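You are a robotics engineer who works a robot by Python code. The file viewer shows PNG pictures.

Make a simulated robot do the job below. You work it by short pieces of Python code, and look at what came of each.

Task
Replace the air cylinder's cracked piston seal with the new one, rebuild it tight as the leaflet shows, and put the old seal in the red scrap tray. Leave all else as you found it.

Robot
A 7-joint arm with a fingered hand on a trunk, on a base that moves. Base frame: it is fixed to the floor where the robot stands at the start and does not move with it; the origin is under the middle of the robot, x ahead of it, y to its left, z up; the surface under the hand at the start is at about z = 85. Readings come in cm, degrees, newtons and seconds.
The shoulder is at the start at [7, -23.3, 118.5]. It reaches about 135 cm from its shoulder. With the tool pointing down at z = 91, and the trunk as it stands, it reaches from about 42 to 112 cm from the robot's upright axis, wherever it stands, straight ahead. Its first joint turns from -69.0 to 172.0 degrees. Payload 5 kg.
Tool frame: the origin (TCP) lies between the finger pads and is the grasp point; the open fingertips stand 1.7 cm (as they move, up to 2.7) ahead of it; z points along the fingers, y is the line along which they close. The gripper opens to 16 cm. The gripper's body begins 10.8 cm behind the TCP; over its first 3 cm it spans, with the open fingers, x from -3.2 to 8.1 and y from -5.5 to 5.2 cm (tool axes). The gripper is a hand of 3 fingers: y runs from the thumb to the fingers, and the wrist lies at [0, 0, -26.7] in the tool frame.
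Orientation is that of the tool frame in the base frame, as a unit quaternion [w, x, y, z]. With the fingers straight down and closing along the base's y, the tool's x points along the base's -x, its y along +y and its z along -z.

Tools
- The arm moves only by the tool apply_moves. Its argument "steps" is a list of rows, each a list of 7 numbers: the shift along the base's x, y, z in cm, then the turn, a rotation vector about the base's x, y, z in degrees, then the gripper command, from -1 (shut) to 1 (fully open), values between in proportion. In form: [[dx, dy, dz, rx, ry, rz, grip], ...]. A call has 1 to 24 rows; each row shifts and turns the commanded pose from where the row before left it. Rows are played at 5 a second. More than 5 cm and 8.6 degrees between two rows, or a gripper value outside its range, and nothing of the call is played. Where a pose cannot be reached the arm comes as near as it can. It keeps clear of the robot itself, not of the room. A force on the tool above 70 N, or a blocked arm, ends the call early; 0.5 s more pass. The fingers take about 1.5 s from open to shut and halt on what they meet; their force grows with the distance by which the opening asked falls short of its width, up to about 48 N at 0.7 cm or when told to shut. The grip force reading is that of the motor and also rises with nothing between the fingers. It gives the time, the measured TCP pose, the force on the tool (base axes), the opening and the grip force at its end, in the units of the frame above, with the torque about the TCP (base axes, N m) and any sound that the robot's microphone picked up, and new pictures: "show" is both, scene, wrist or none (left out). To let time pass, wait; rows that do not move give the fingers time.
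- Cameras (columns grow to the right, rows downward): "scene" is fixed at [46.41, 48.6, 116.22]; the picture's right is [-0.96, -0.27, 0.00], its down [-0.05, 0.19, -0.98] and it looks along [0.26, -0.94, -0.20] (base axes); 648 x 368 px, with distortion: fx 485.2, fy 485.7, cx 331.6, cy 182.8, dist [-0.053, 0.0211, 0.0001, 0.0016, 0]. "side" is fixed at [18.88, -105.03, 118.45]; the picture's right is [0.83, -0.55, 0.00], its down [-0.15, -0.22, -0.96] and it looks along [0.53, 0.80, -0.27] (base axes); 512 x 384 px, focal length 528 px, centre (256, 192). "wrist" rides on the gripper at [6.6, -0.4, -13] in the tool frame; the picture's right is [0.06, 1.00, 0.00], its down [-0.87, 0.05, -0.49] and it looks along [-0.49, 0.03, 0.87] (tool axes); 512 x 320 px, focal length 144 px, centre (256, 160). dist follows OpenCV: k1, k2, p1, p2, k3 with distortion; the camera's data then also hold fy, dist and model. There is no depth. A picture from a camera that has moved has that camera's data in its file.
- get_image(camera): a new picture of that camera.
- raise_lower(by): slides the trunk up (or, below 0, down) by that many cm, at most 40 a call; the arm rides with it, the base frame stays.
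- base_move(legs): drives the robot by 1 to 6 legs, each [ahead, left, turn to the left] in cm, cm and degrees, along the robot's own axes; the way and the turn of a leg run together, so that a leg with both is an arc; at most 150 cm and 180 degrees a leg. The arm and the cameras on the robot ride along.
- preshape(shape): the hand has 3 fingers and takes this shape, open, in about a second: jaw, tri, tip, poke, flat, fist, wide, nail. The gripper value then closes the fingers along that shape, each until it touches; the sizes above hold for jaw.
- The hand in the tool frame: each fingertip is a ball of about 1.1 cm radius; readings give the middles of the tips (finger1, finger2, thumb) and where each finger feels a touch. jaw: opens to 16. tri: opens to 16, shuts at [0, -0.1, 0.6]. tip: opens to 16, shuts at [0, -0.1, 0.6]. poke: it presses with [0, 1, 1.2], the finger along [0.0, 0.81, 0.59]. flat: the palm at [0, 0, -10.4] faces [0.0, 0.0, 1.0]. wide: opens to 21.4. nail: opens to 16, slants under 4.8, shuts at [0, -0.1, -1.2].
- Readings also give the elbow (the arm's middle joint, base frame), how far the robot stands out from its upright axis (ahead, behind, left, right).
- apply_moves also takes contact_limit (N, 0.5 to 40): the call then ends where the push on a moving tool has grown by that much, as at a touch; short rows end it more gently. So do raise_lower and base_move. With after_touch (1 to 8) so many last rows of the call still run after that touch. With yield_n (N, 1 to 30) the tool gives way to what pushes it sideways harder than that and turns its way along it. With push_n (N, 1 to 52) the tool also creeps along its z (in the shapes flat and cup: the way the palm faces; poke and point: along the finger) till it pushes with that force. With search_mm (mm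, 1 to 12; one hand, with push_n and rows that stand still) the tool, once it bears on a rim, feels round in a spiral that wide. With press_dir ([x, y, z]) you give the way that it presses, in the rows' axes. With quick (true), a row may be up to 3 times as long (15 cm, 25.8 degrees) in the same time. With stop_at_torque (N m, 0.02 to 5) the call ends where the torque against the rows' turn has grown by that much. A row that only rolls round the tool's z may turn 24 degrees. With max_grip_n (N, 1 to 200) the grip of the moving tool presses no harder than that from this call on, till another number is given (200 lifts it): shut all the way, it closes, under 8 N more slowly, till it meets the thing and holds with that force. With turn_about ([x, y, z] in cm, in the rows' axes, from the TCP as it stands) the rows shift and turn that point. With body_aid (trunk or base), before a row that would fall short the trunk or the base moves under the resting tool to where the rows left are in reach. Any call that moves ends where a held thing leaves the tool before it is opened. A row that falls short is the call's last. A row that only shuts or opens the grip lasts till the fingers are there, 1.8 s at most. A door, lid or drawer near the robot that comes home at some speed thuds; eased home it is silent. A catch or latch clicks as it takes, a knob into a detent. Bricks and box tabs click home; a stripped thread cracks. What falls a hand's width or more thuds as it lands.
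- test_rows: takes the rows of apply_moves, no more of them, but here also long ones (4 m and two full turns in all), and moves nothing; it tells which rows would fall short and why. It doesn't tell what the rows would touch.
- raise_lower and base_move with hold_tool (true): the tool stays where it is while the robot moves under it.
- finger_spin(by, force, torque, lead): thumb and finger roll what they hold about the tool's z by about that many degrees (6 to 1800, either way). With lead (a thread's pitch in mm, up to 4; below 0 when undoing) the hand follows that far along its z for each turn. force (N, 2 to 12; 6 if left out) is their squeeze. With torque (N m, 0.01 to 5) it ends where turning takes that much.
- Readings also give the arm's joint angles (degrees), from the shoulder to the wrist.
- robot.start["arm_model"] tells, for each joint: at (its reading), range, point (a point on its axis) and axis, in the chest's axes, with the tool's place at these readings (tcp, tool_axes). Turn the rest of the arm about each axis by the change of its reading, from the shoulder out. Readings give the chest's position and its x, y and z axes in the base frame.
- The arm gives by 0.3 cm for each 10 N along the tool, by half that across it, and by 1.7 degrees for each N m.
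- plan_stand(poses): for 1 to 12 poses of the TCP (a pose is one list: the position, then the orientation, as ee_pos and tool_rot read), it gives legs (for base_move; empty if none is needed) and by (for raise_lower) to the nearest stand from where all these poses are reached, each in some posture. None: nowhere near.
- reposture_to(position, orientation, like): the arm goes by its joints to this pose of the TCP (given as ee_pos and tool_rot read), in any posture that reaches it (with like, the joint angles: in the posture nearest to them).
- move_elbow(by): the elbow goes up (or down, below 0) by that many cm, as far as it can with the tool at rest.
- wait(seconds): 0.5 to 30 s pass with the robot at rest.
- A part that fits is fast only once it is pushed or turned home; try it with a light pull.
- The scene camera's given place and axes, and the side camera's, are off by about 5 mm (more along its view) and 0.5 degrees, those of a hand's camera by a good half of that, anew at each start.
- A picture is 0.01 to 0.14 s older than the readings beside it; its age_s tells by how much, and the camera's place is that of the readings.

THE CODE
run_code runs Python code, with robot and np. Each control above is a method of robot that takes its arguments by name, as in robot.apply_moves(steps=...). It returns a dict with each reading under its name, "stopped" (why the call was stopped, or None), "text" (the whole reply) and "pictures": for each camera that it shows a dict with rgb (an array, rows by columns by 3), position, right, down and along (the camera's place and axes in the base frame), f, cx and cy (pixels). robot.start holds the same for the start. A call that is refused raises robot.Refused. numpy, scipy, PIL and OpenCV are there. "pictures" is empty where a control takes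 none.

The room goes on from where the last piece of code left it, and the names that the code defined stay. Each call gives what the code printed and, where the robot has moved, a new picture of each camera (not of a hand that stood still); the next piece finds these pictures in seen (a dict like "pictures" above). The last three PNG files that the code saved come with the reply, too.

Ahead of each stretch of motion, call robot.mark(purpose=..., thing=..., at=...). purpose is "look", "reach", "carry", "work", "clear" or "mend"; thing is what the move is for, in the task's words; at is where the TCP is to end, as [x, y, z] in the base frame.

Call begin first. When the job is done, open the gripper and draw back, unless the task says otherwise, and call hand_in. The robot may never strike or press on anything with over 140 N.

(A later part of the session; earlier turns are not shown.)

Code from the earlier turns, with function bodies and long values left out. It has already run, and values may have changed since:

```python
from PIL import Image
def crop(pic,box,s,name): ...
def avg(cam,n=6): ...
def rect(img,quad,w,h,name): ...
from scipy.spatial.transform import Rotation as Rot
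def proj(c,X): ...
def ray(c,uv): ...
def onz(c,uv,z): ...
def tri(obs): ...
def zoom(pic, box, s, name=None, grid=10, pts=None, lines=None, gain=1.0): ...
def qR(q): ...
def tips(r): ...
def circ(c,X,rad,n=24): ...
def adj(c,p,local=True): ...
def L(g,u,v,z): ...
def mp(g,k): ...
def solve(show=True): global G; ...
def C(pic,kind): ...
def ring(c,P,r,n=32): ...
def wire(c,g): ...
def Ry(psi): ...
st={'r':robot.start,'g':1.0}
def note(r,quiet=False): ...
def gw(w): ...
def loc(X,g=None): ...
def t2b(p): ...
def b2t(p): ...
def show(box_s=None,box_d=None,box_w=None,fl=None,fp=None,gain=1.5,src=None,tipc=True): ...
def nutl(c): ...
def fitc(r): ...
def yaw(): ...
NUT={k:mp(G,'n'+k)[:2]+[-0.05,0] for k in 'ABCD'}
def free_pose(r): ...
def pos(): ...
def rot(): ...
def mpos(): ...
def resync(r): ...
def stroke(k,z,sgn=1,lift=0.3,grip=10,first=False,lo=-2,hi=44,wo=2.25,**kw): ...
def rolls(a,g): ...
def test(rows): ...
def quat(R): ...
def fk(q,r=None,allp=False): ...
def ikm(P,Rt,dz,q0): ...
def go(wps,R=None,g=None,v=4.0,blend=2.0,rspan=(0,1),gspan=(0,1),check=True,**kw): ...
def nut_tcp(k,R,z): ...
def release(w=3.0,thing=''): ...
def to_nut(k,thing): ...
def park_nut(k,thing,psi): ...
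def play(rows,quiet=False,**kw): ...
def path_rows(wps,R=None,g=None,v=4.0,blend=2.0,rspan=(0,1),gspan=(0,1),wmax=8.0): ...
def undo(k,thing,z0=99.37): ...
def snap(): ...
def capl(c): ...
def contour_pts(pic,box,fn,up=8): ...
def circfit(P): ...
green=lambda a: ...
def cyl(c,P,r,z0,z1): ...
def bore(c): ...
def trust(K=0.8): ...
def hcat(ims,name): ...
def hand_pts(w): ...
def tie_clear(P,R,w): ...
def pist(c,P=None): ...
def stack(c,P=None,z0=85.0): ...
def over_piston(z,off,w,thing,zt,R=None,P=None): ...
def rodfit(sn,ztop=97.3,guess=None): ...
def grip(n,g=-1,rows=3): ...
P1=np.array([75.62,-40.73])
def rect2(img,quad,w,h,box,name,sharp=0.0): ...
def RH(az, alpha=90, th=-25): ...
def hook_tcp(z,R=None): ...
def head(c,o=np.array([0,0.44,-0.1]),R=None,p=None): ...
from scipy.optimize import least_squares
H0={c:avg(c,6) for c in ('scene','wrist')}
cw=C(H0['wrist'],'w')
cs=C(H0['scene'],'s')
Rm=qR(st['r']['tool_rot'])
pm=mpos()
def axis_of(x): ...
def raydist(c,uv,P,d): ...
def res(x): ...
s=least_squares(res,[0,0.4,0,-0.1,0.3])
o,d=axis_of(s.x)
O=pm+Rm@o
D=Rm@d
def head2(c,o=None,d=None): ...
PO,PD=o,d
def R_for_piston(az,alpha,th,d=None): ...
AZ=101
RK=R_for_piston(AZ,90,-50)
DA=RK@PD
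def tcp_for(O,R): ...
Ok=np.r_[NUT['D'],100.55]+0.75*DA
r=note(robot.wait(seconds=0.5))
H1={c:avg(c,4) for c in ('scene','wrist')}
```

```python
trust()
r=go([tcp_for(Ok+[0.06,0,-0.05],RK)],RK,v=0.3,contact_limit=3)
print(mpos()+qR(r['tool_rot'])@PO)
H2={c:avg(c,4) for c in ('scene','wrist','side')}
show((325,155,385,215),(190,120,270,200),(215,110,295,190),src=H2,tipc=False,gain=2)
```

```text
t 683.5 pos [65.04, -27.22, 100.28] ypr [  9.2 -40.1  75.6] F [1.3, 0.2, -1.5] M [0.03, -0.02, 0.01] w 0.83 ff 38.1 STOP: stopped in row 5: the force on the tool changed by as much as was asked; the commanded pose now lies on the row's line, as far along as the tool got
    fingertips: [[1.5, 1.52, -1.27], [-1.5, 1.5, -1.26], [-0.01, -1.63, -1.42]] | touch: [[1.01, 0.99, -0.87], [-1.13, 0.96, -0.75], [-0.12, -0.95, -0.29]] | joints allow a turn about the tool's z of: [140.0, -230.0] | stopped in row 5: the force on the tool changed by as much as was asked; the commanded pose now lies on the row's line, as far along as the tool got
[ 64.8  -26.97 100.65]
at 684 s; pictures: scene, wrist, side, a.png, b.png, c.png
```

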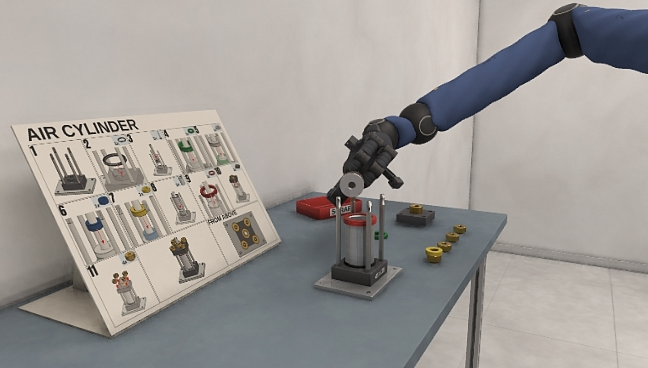

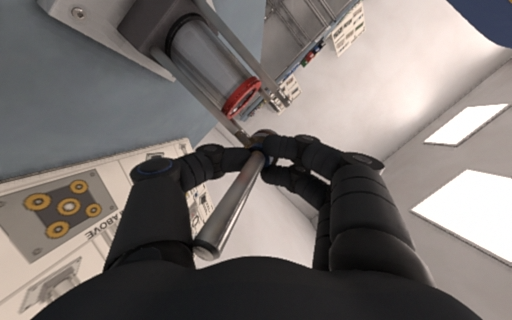

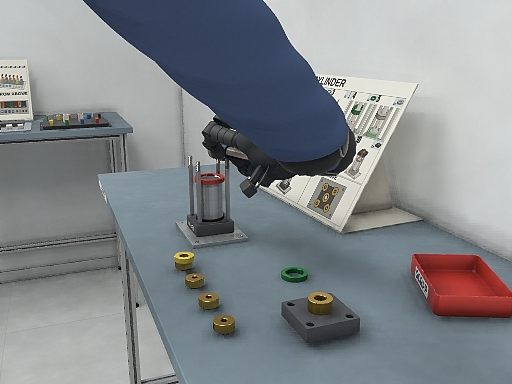

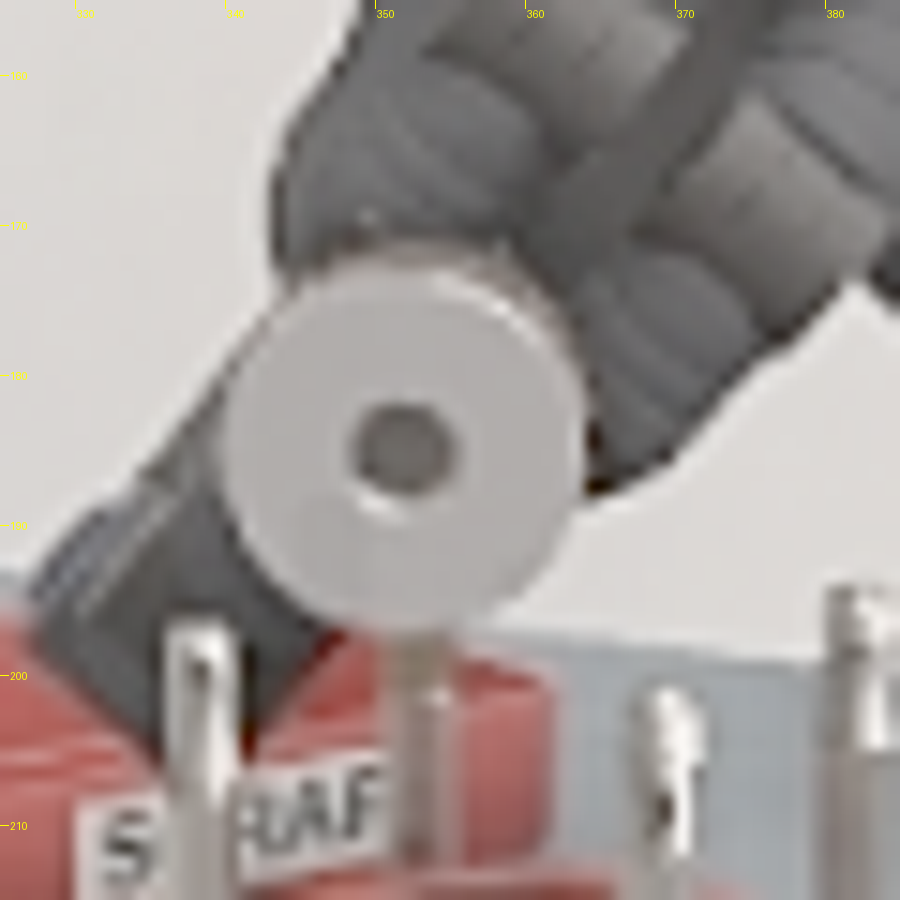

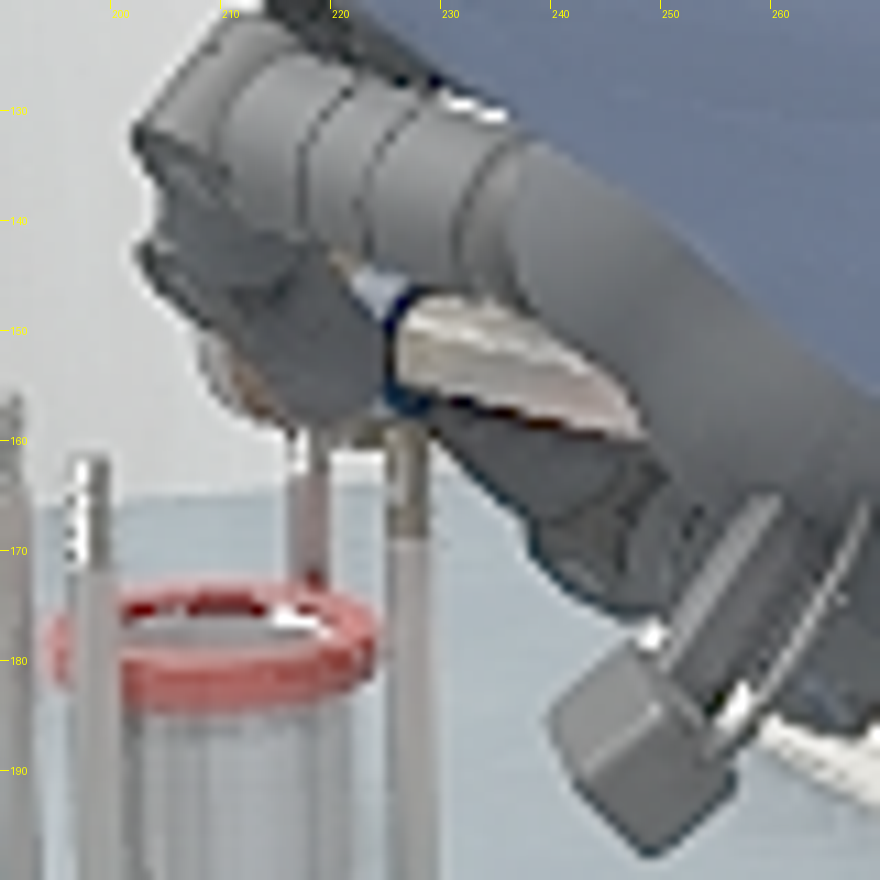

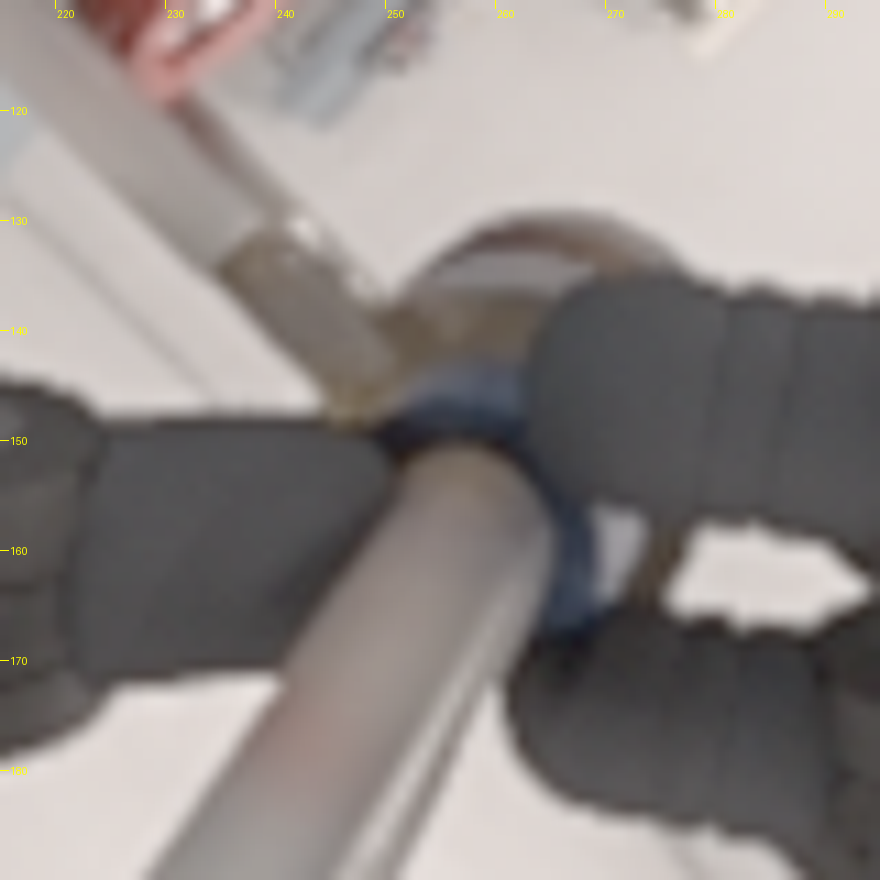

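```python
robot.mark(purpose='work',thing='blue ring: pull it off its seat',at=list(pos()-DA*1.3))
rows=[list(-DA*0.2+[0,0,-0.06])+[0,0,0,-1]]*2+[list(-DA*0.15)+[0,0,0,-1]]*6
r=play(rows,contact_limit=11)
print(mpos()+qR(r['tool_rot'])@PO)
H3={c:avg(c,4) for c in ('scene','wrist','side')}
show((325,155,385,215),(190,120,270,200),(185,110,305,270),src=H3,tipc=False,gain=2)
```

```text
t 685.6 pos [65.11, -28.34, 100.15] ypr [  8.9 -40.   76. ] F [-1.1, 7.3, -2.5] M [0.07, 0.02, -0.03] w 0.71 ff 38.2 STOP: None
    fingertips: [[1.48, 1.57, -1.22], [-1.5, 1.5, -1.26], [-0.05, -1.52, -1.25]] | touch: [[1.08, 0.93, -0.85], [-1.07, 0.81, -0.85], [-0.02, -0.82, -0.19]] | joints allow a turn about the tool's z of: [140.0, -230.0]
[ 64.87 -28.09 100.53]
at 686 s; pictures: scene, wrist, side, a.png, b.png, c.png
```

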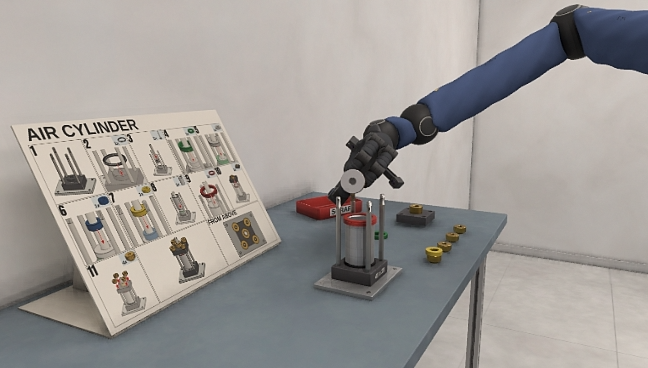

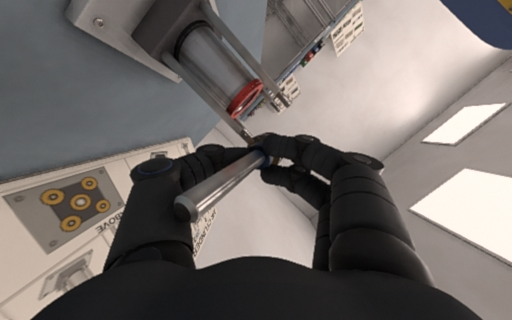

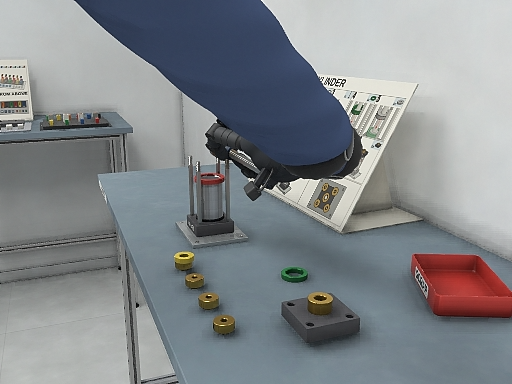

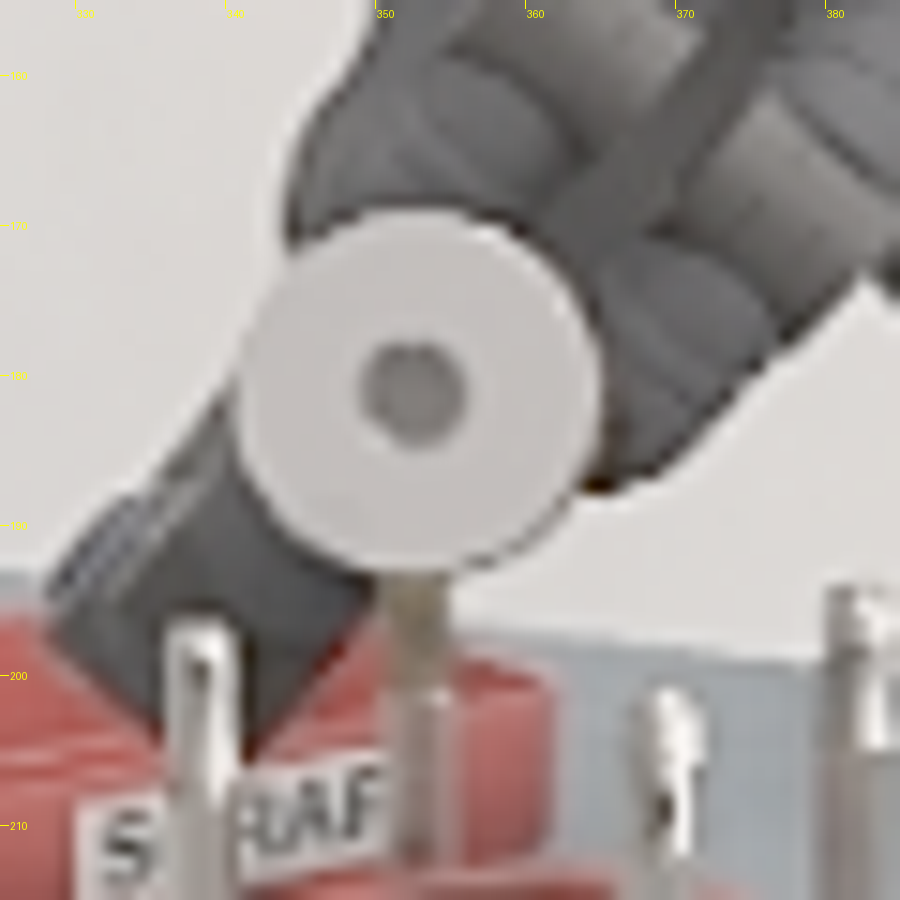

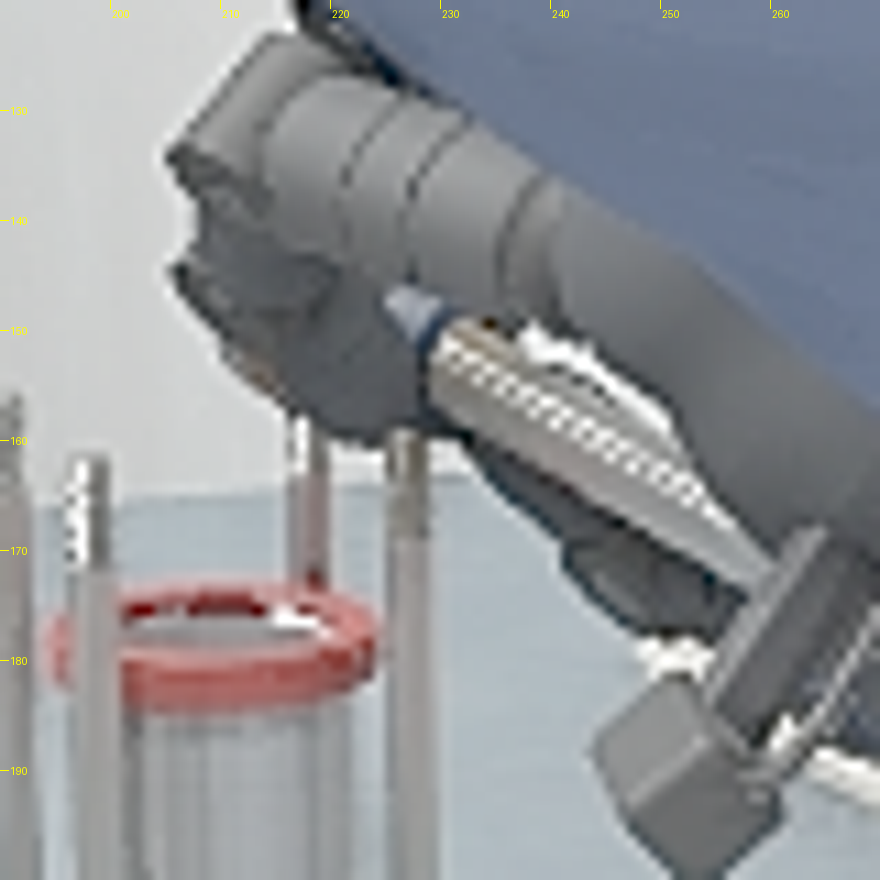

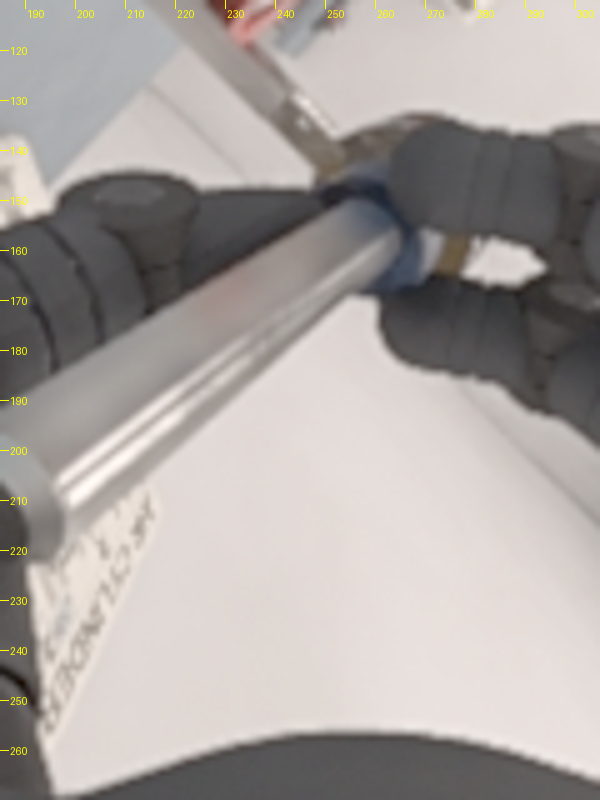

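```python
print(st['r']['text'])
H3={c:avg(c,6) for c in ('scene','wrist','side')}
zoom(H3['wrist'],(160,120,290,235),8,'c.png',gain=2.4)
zoom(H3['wrist'],(235,125,290,180),18,'b.png',gain=2.4,grid=5)
```

```text
time: 685.6
ee_pos: [65.11, -28.34, 100.15]
tool_rot: [0.224, -0.268, 0.722, 0.598]
force: [-1.1, 7.3, -2.5]
torque: [0.07, 0.02, -0.03]
gripper_width: 0.71
finger_force: 38.2
shape: nail
fingertips: [[1.48, 1.57, -1.22], [-1.5, 1.5, -1.26], [-0.05, -1.52, -1.25]]
touch: [[1.08, 0.93, -0.85], [-1.07, 0.81, -0.85], [-0.02, -0.82, -0.19]]
joint angles: [-48.4, 108.9, 23.4, 112.1, 12.5, 54.8, 36.3]
elbow: [23.91, -75.98, 128.76]
joints allow a turn about the tool's z of: [140.0, -230.0]
trunk travel left (down, up): [-57.5, 36.5]
robot x, y, heading: [-0.01, 0.06, -0.2]
stands out: [71.7, 28.0, 28.0, 86.2]
chest position: [0.43, -0.69, 118.5]
chest axes: [[1.0, 0.0, -0.0031], [0.0, 1.0, 0.0051], [0.0031, -0.0051, 1.0]]
at 686 s; pictures: c.png, b.png
```

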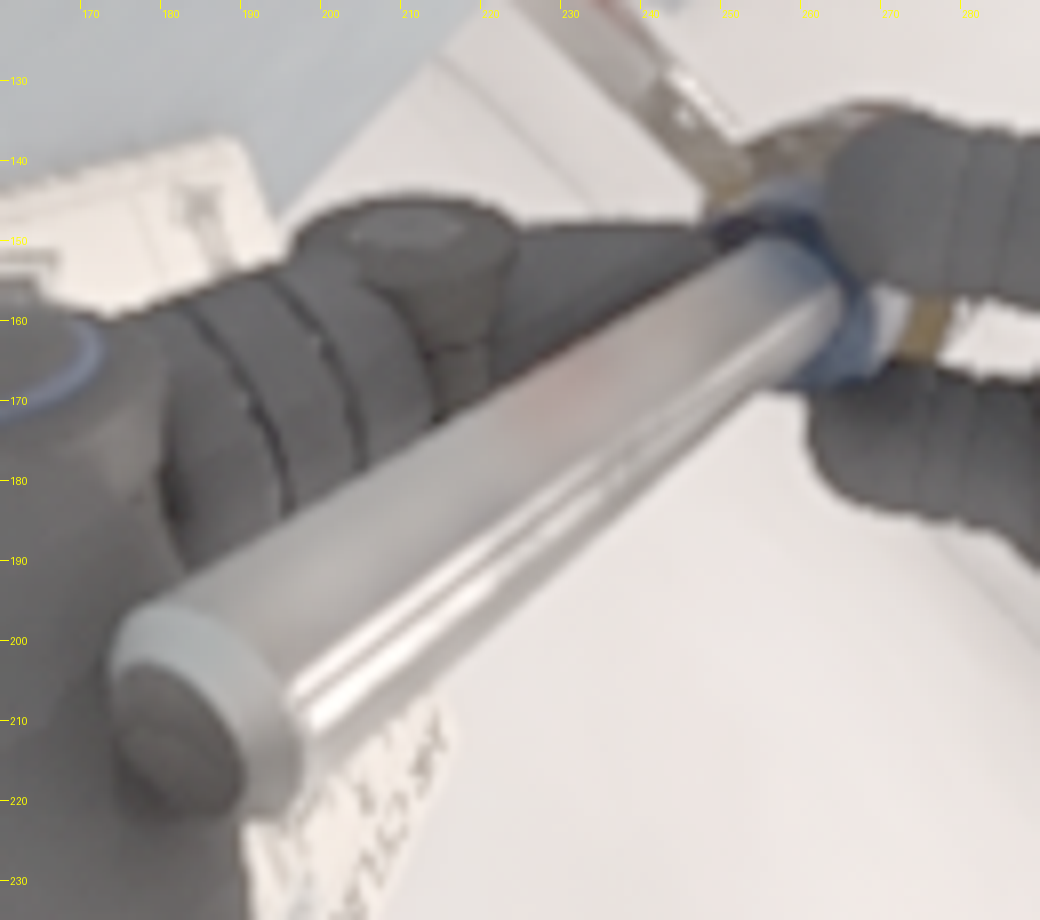

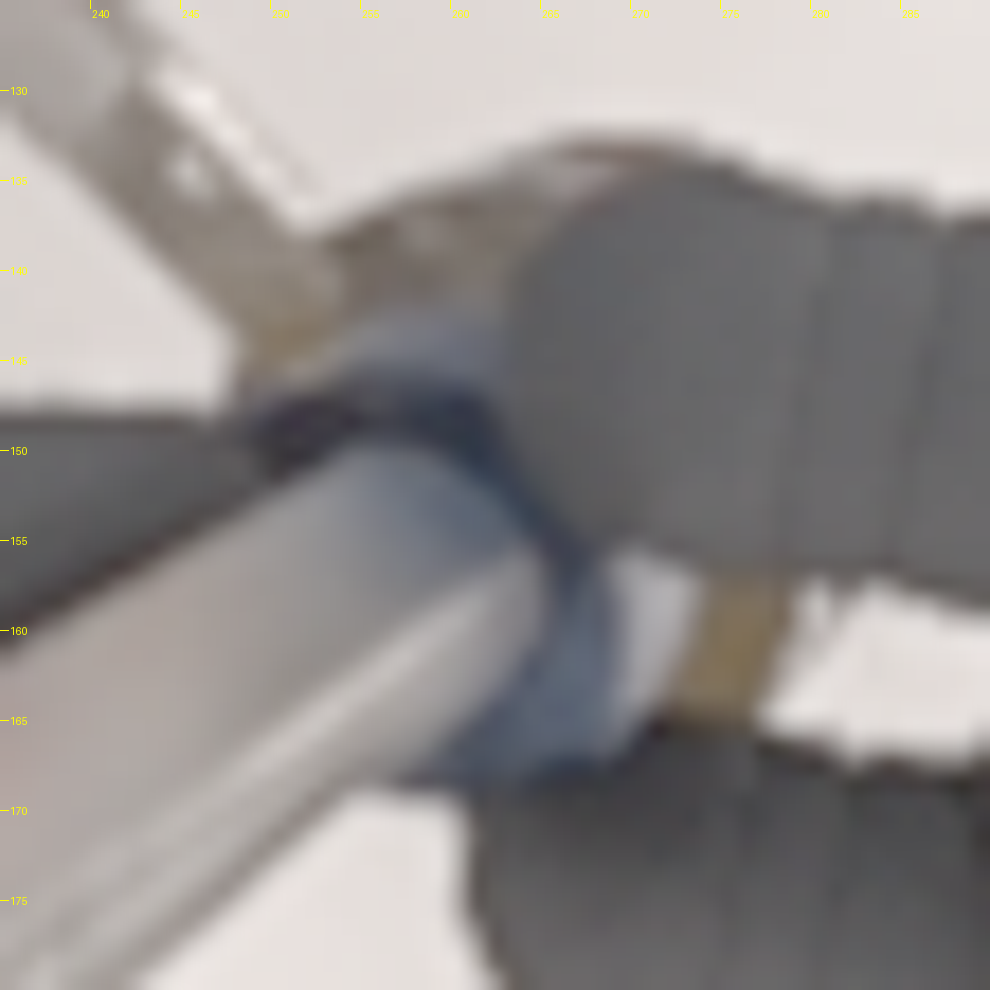

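```python
cw=C(H3['wrist'],'w'); cs=C(H3['scene'],'s')
Rm=qR(st['r']['tool_rot']); pm=mpos()
print(cw['position'], pm+Rm@np.array([6.6,-0.4,-13]))
def fit_piston(edges,tail,flange,x0,cw,cs,Rm,pm):
    def res(x):
        o,d=axis_of(x); O=pm+Rm@o; D=Rm@d
        e=[(raydist(cw,uv,O,D)-0.7)*10 for uv in edges]
        e+=list((proj(cw,O-D*10.02)[0]-tail)*0.5)
        e+=list(proj(cs,O+D*2.28)[0]-flange)
        return e
    s=least_squares(res,x0); o,d=axis_of(s.x); print(o,d,np.round(s.fun,2),'tilt',np.degrees(np.arccos(d[2])))
    O=pm+Rm@o; D=Rm@d; print('base',O,D,'az',np.degrees(np.arctan2(D[1],D[0])),'el',np.degrees(np.arcsin(D[2])),'tail tool',o-10*d)
    for i,(nm,t,r_) in enumerate(zip(('f1','f2','th'),st['r']['fingertips'],(1.0,1.0,1.17))):
        q=np.array(t)-o; a=q@d; print(nm,'axial',round(a,2),'radial',round(np.linalg.norm(q-a*d),2),'surface',round(np.linalg.norm(q-a*d)-r_,2), 'touch', end=' ')
        if st['r']['touch'][i] is None: print('-'); continue
        q=np.array(st['r']['touch'][i])-o; a=q@d; print(round(a,2),round(np.linalg.norm(q-a*d),2))
    return o,d
PO1,PD1=PO,PD
PO,PD=fit_piston([(253,150.7),(235,161.3),(182,192.5),(254.3,169),(243,179),(199,216)],[182.3,212.3],[352.6,180.8],[0,0.5,0.3,-0.2,0.4],cw,cs,Rm,pm)
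show((330,160,375,205),(190,120,270,200),(160,120,290,235),src=H3,tipc=False,fl=head2,gain=2)
```

```text
[ 60.31 -42.08  98.07] [ 60.34 -41.96  98.01]
[-0.16  0.68  0.41] [-0.14  0.41  0.9 ] [ 0.37  0.27  0.13 -0.13  0.03 -0.3  -0.36 -0.54  0.08  0.71] tilt 25.427272875043865
base [ 64.79 -27.82 100.68] [-0.16  0.96  0.22] az 99.35187946445816 el 12.93425734671681 tail tool [ 1.23 -3.38 -8.62]
f1 axial -1.34 radial 2.08 surface 1.08 touch -1.21 1.31
f2 axial -0.99 radial 2.07 surface 1.07 touch -0.96 1.23
th axial -2.41 radial 1.35 surface 0.18 touch -1.18 1.12
at 686 s; pictures: a.png, b.png, c.png
```

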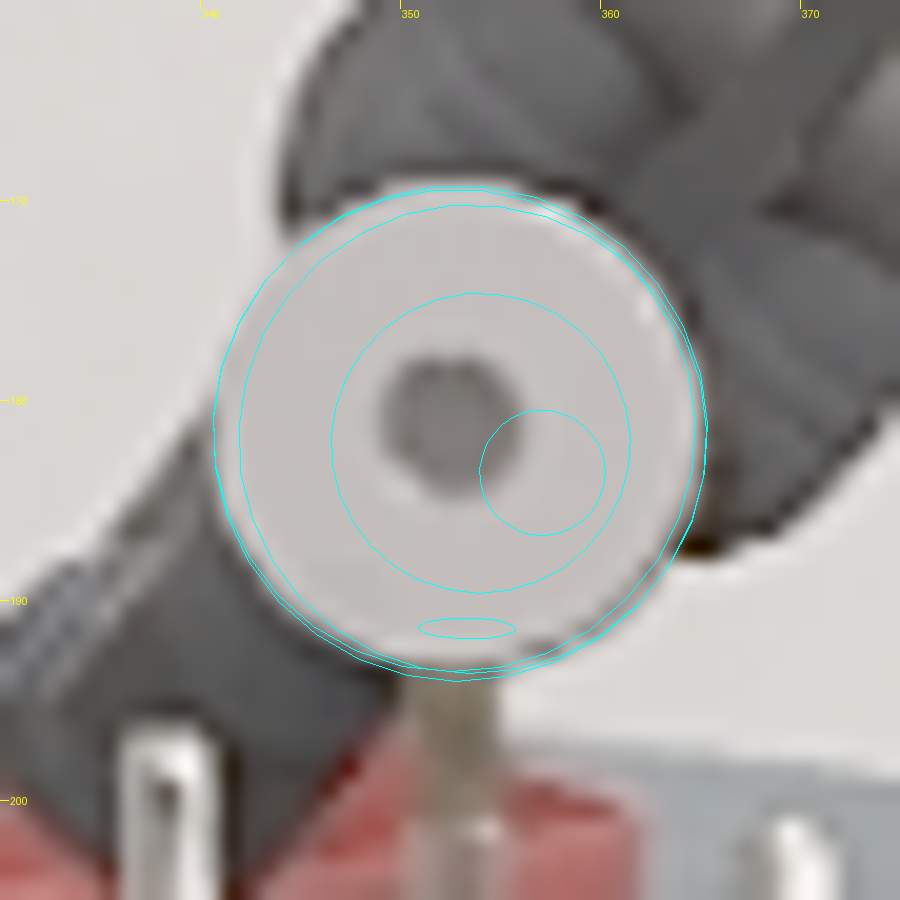

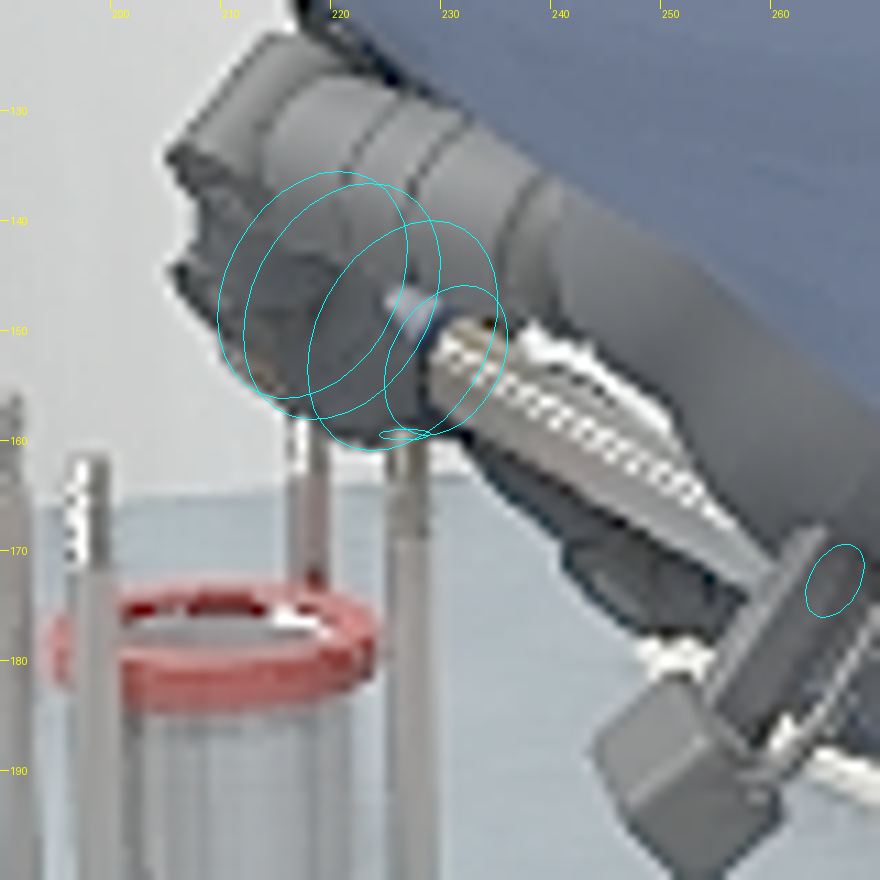

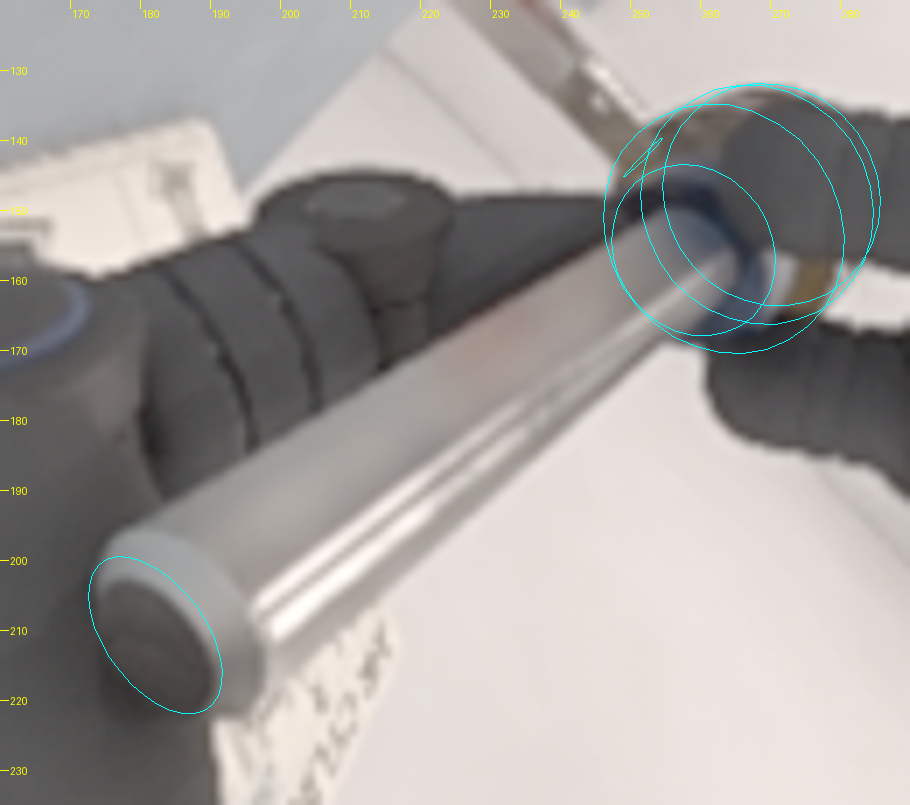

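```python
ims=[]
for Hh,(u,v) in ((H0,(352,175)),(H1,(354,180)),(H2,(352,185)),(H3,(353,181))):
    a=Hh['scene']['rgb'][v-8:v+8,u-8:u+8].astype(float).mean(2); a=(a-a.min())/(a.max()-a.min())*255
    ims.append(Image.fromarray(a.astype(np.uint8)).convert('RGB').resize((400,400),Image.LANCZOS))
hcat(ims,'a.png')
Sx=avg('scene',12)
def enh(pic,box,s):
    a=pic['rgb'][box[1]:box[3],box[0]:box[2]].astype(float); lo,hi=np.percentile(a,1),np.percentile(a,99)
    return Image.fromarray(np.clip((a-lo)/(hi-lo)*255,0,255).astype(np.uint8)).resize(((box[2]-box[0])*s,(box[3]-box[1])*s),Image.LANCZOS)
hcat([enh(Sx,(58,168,92,192),24),enh(Sx,(104,162,140,190),24)],'b.png')
hcat([enh(Sx,(140,138,178,180),18),enh(Sx,(168,134,230,176),18)],'c.png')
```

```text
at 686 s; pictures: a.png, b.png, c.png
```

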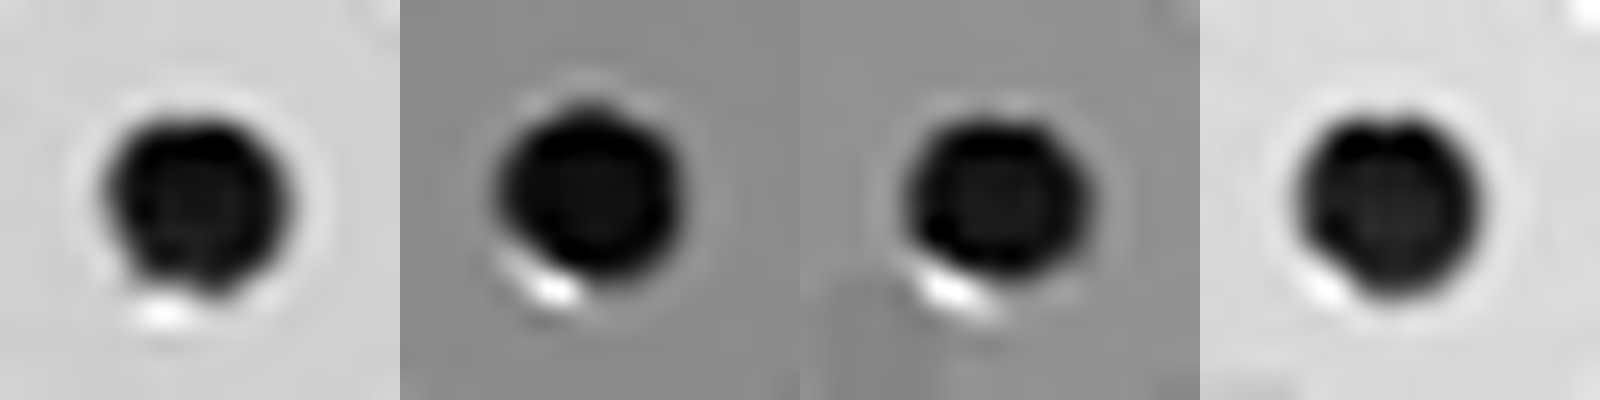

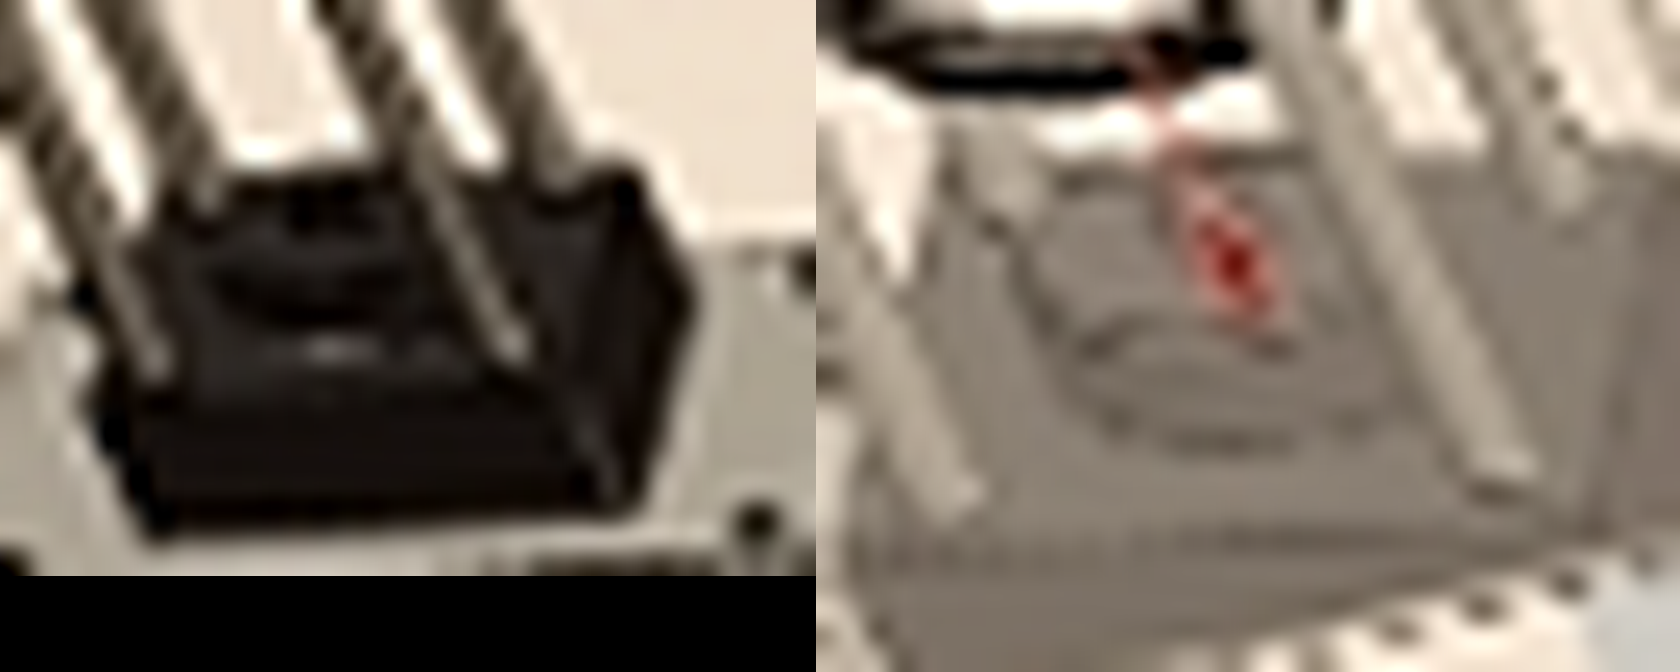

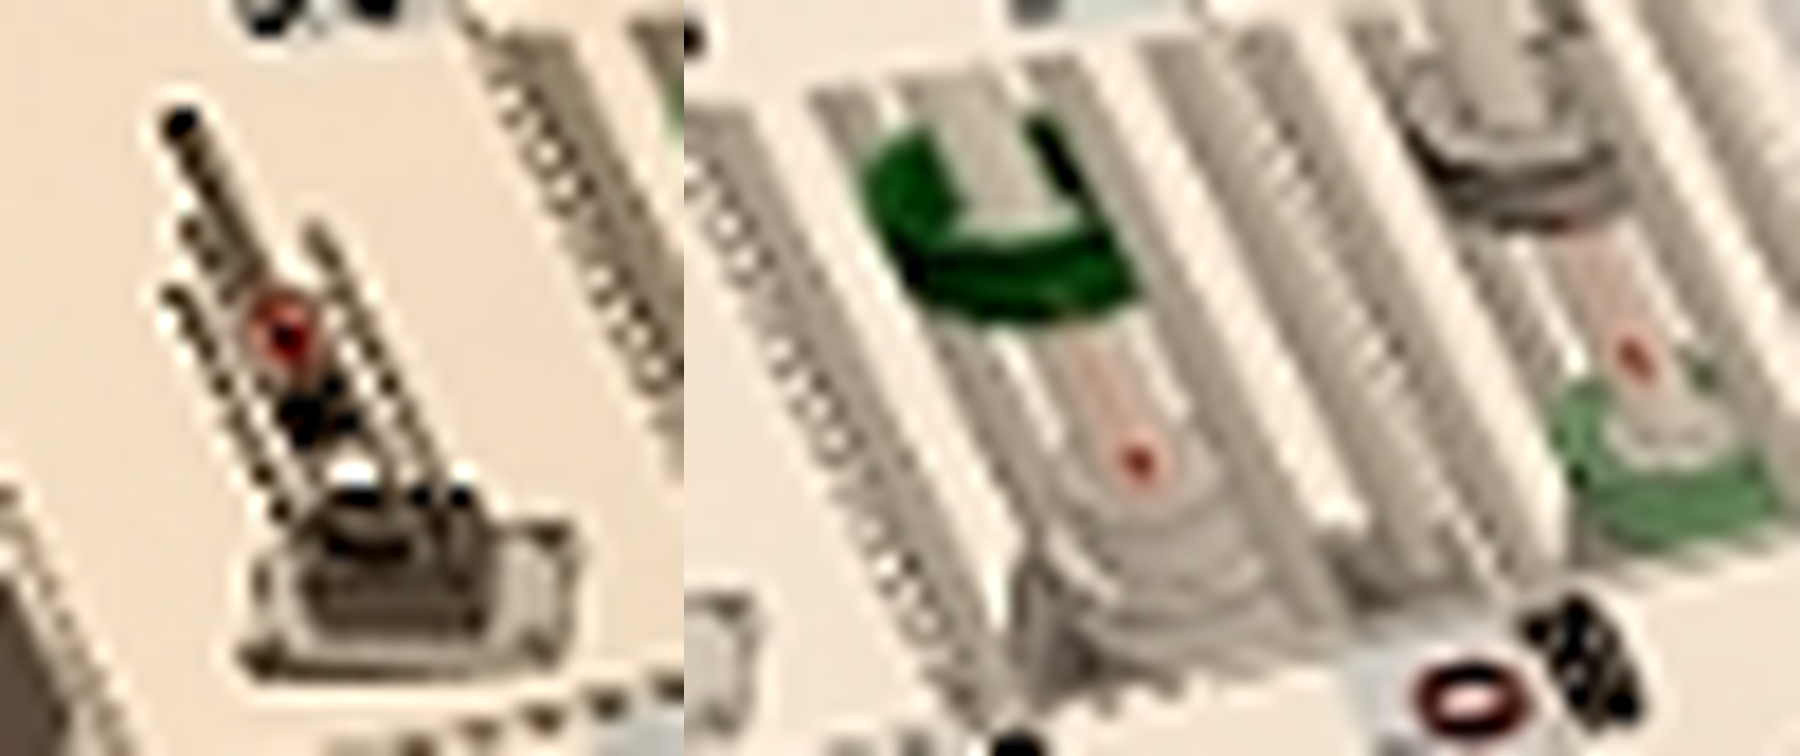

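```python
cs0=C(Sx,'s'); print('leaflet corners',onz(cs0,(112,335),85),onz(cs0,(281,243),85),onz(cs0,(18,308),85))
def seq(poses,g=-1):
    p,R=pos(),rot(); rows=[]
    for q,Q in poses:
        rows.append(list(np.array(q)-p)+list(Rot.from_matrix(Q@R.T).as_rotvec(degrees=True))+[g]); p,R=np.array(q),Q
    return rows
def tiltd(b): return np.array([-np.sin(np.radians(b)),0,np.cos(np.radians(b))])   # head direction in tool frame; tail toward +x for b>0
GO=np.array([0,0.3,0.6])
for k,az,b in (('B',32,20),('B',45,20),('B',60,20),('D',15,20),('D',32,20),('A',122,20),('C',32,-20),('C',60,-20),('C',85,-20),('B',100,-20)):
    th=0 if b>0 else 180
    Rs=R_for_piston(101,0,-50)
    Ru=R_for_piston(az,0,th,tiltd(b)); Rh=R_for_piston(az,90,th,tiltd(b)); Dh=Rh@tiltd(b)
    Rmid=Rot.from_rotvec(0.5*Rot.from_matrix(Ru@Rs.T).as_rotvec()).as_matrix()@Rs
    gu=np.r_[P1,86.95]-Ru@GO; gh=np.r_[NUT[k],98.8]+Dh*10.9-Rh@GO
    poses=[(pos()+[0,0,3],rot()),(np.r_[P1,95],Rs),(np.r_[P1,87.2],Rs),(np.r_[P1,90],Rmid),(gu,Ru),(gu+[0,0,16],Ru),(gh+[0,0,4],Rh),(gh,Rh)]
    x=test(seq(poses)); print(k,az,b,x['text'].split('\n')[0])
```

```text
leaflet corners [89.55  1.99 85.  ] [ 82.42 -39.04  85.  ] [108.17  -0.43  85.  ]
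B 32 20 would fall short: row 6 (row 6: joint 2, 5 at its end (1 is at the shoulder); short by 9.1 cm and 1.0 degrees; another posture of the arm reaches the last pose; with body_aid the robot looks for a place from which the rows are in reach)
B 45 20 would fall short: row 6 (row 6: joint 2, 5 at its end (1 is at the shoulder); short by 9.1 cm and 1.0 degrees; another posture of the arm reaches the last pose; with body_aid the robot looks for a place from which the rows are in reach)
B 60 20 would fall short: row 6 (row 6: joint 2, 5 at its end (1 is at the shoulder); short by 7.0 cm and 1.0 degrees; another posture of the arm reaches the last pose; with body_aid the robot looks for a place from which the rows are in reach)
D 15 20 would fall short: row 6 (row 6: joint 2, 5 at its end (1 is at the shoulder); short by 7.1 cm and 1.0 degrees; another posture of the arm reaches the last pose; with body_aid the robot looks for a place from which the rows are in reach)
D 32 20 would fall short: row 6 (row 6: joint 2, 5 at its end (1 is at the shoulder); short by 9.1 cm and 1.0 degrees; another posture of the arm reaches the last pose; with body_aid the robot looks for a place from which the rows are in reach)
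A 122 20 every row is in reach
C 32 -20 would fall short: row 6 (row 6: joint 2, 5, 7 at its end (1 is at the shoulder); short by 9.1 cm and 1.0 degrees; another posture of the arm reaches the last pose; with body_aid the robot looks for a place from which the rows are in reach)
C 60 -20 would fall short: row 4, 5, 6, 7, 8 (row 4: joint 2, 5 at its end (1 is at the shoulder); short by 0.5 cm and 11.0 degrees; another posture of the arm reaches the last pose; with body_aid the robot looks for a place from which the rows are in reach)
C 85 -20 every row is in reach
B 100 -20 every row is in reach
at 686 s; pictures: scene, wrist, side
```

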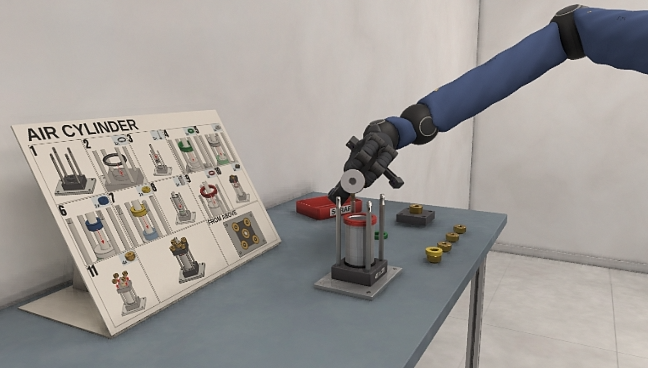

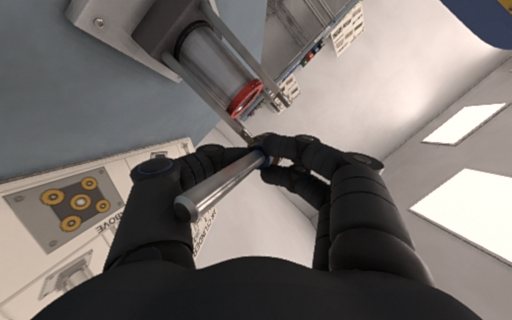

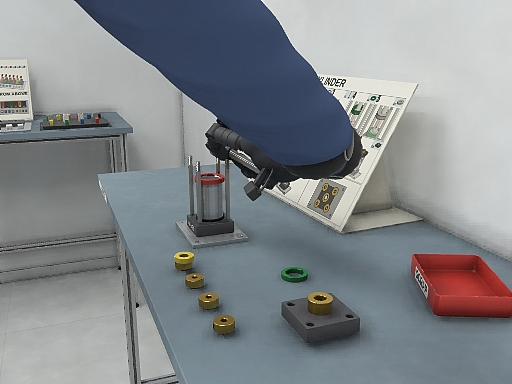

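```python
P2=np.array([71.0,-40.5])
Dn=qR(st['r']['tool_rot'])@PD
robot.mark(purpose='mend',thing='piston: stand it on the bench to grip anew',at=[71,-40.5,88])
r=play([list(Dn*0.3)+[0,0,0,-1]]*2+[[0,0.15,0.4,0,0,0,-1],[0,0,0.7,0,0,0,-1]])
Rs=R_for_piston(122,0,0); print(Rs@PD)
tp=np.r_[P2,87.28]-Rs@PO; p=pos()
rows=path_rows([p+[0.3,-0.3,3.5],[tp[0],tp[1],102],tp+[0,0,1.6]],Rs,None,v=2.0,blend=5,rspan=(0.1,0.8),wmax=7.0)
print(len(rows)); x=test(rows[:24]); print(x['text'])
if 'fall short' not in x['text']:
    r=play(rows); r=note(robot.wait(seconds=0.5))
H4={c:avg(c,4) for c in ('scene','wrist','side')}
show((290,165,370,260),(255,160,345,260),(160,110,300,270),src=H4,tipc=False,fl=head2,gain=1.6)
```

```text
t 686.9 pos [64.98, -27.87, 101.28] ypr [  9.1 -40.   75.7] F [-0.1, 0.1, -1.8] M [0.03, -0.01, 0.03] w 0.15 ff 38.0 STOP: None
    fingertips: [[1.43, 1.25, -1.14], [-1.54, 1.1, -1.18], [0.05, -1.16, -1.41]] | touch: [[1.14, 0.91, -0.6], [-1.06, 0.69, -0.63], [0.08, -0.59, -0.54]] | joints allow a turn about the tool's z of: [140.0, -230.0]
[-0. -0. -1.]
26
every row is in reach
fingertips at the last pose, as now bent (base frame): [[70.7, -42.4, 91.9], [69.3, -39.8, 91.5], [71.7, -39.8, 92.9]]
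t 692.2 pos [71.46, -40.34, 91.02] ypr [122.1   7.8 -24.1] F [0.4, -0.2, -1.5] M [-0.01, 0.0, -0.04] w 0.01 ff 38.3 STOP: None
    fingertips: [[1.47, 1.34, -1.13], [-1.48, 0.97, -1.09], [0.07, -1.1, -1.32]] | touch: [[1.09, 0.87, -0.6], [-0.97, 0.62, -0.43], [-0.02, -0.61, -0.45]] | joints allow a turn about the tool's z of: [240.0, -110.0] | heard: pop
t 693.1 pos [71.29, -40.33, 89.56] ypr [122.1   7.8 -24.1] F [0.5, 0.0, -1.9] M [0.02, 0.0, 0.01] w 0.01 ff 38.2 STOP: None
    fingertips: [[1.47, 1.34, -1.13], [-1.48, 0.97, -1.09], [0.07, -1.1, -1.32]] | touch: [[1.15, 0.91, -0.65], [-0.95, 0.59, -0.45], [0.0, -0.63, -0.53]] | joints allow a turn about the tool's z of: [240.0, -110.0]
t 693.6 pos [71.46, -40.44, 89.54] ypr [122.1   7.8 -24.1] F [0.7, 0.1, -1.7] M [0.04, 0.0, -0.01] w 0.01 ff 38.2 STOP: None
    mean force: [-0.36, -0.19, -2.0] | fingertips: [[1.47, 1.34, -1.13], [-1.48, 0.97, -1.09], [0.07, -1.1, -1.32]] | touch: [[1.09, 0.93, -0.53], [-0.93, 0.62, -0.46], [0.01, -0.63, -0.47]]
at 694 s; pictures: scene, wrist, side, a.png, b.png, c.png
```

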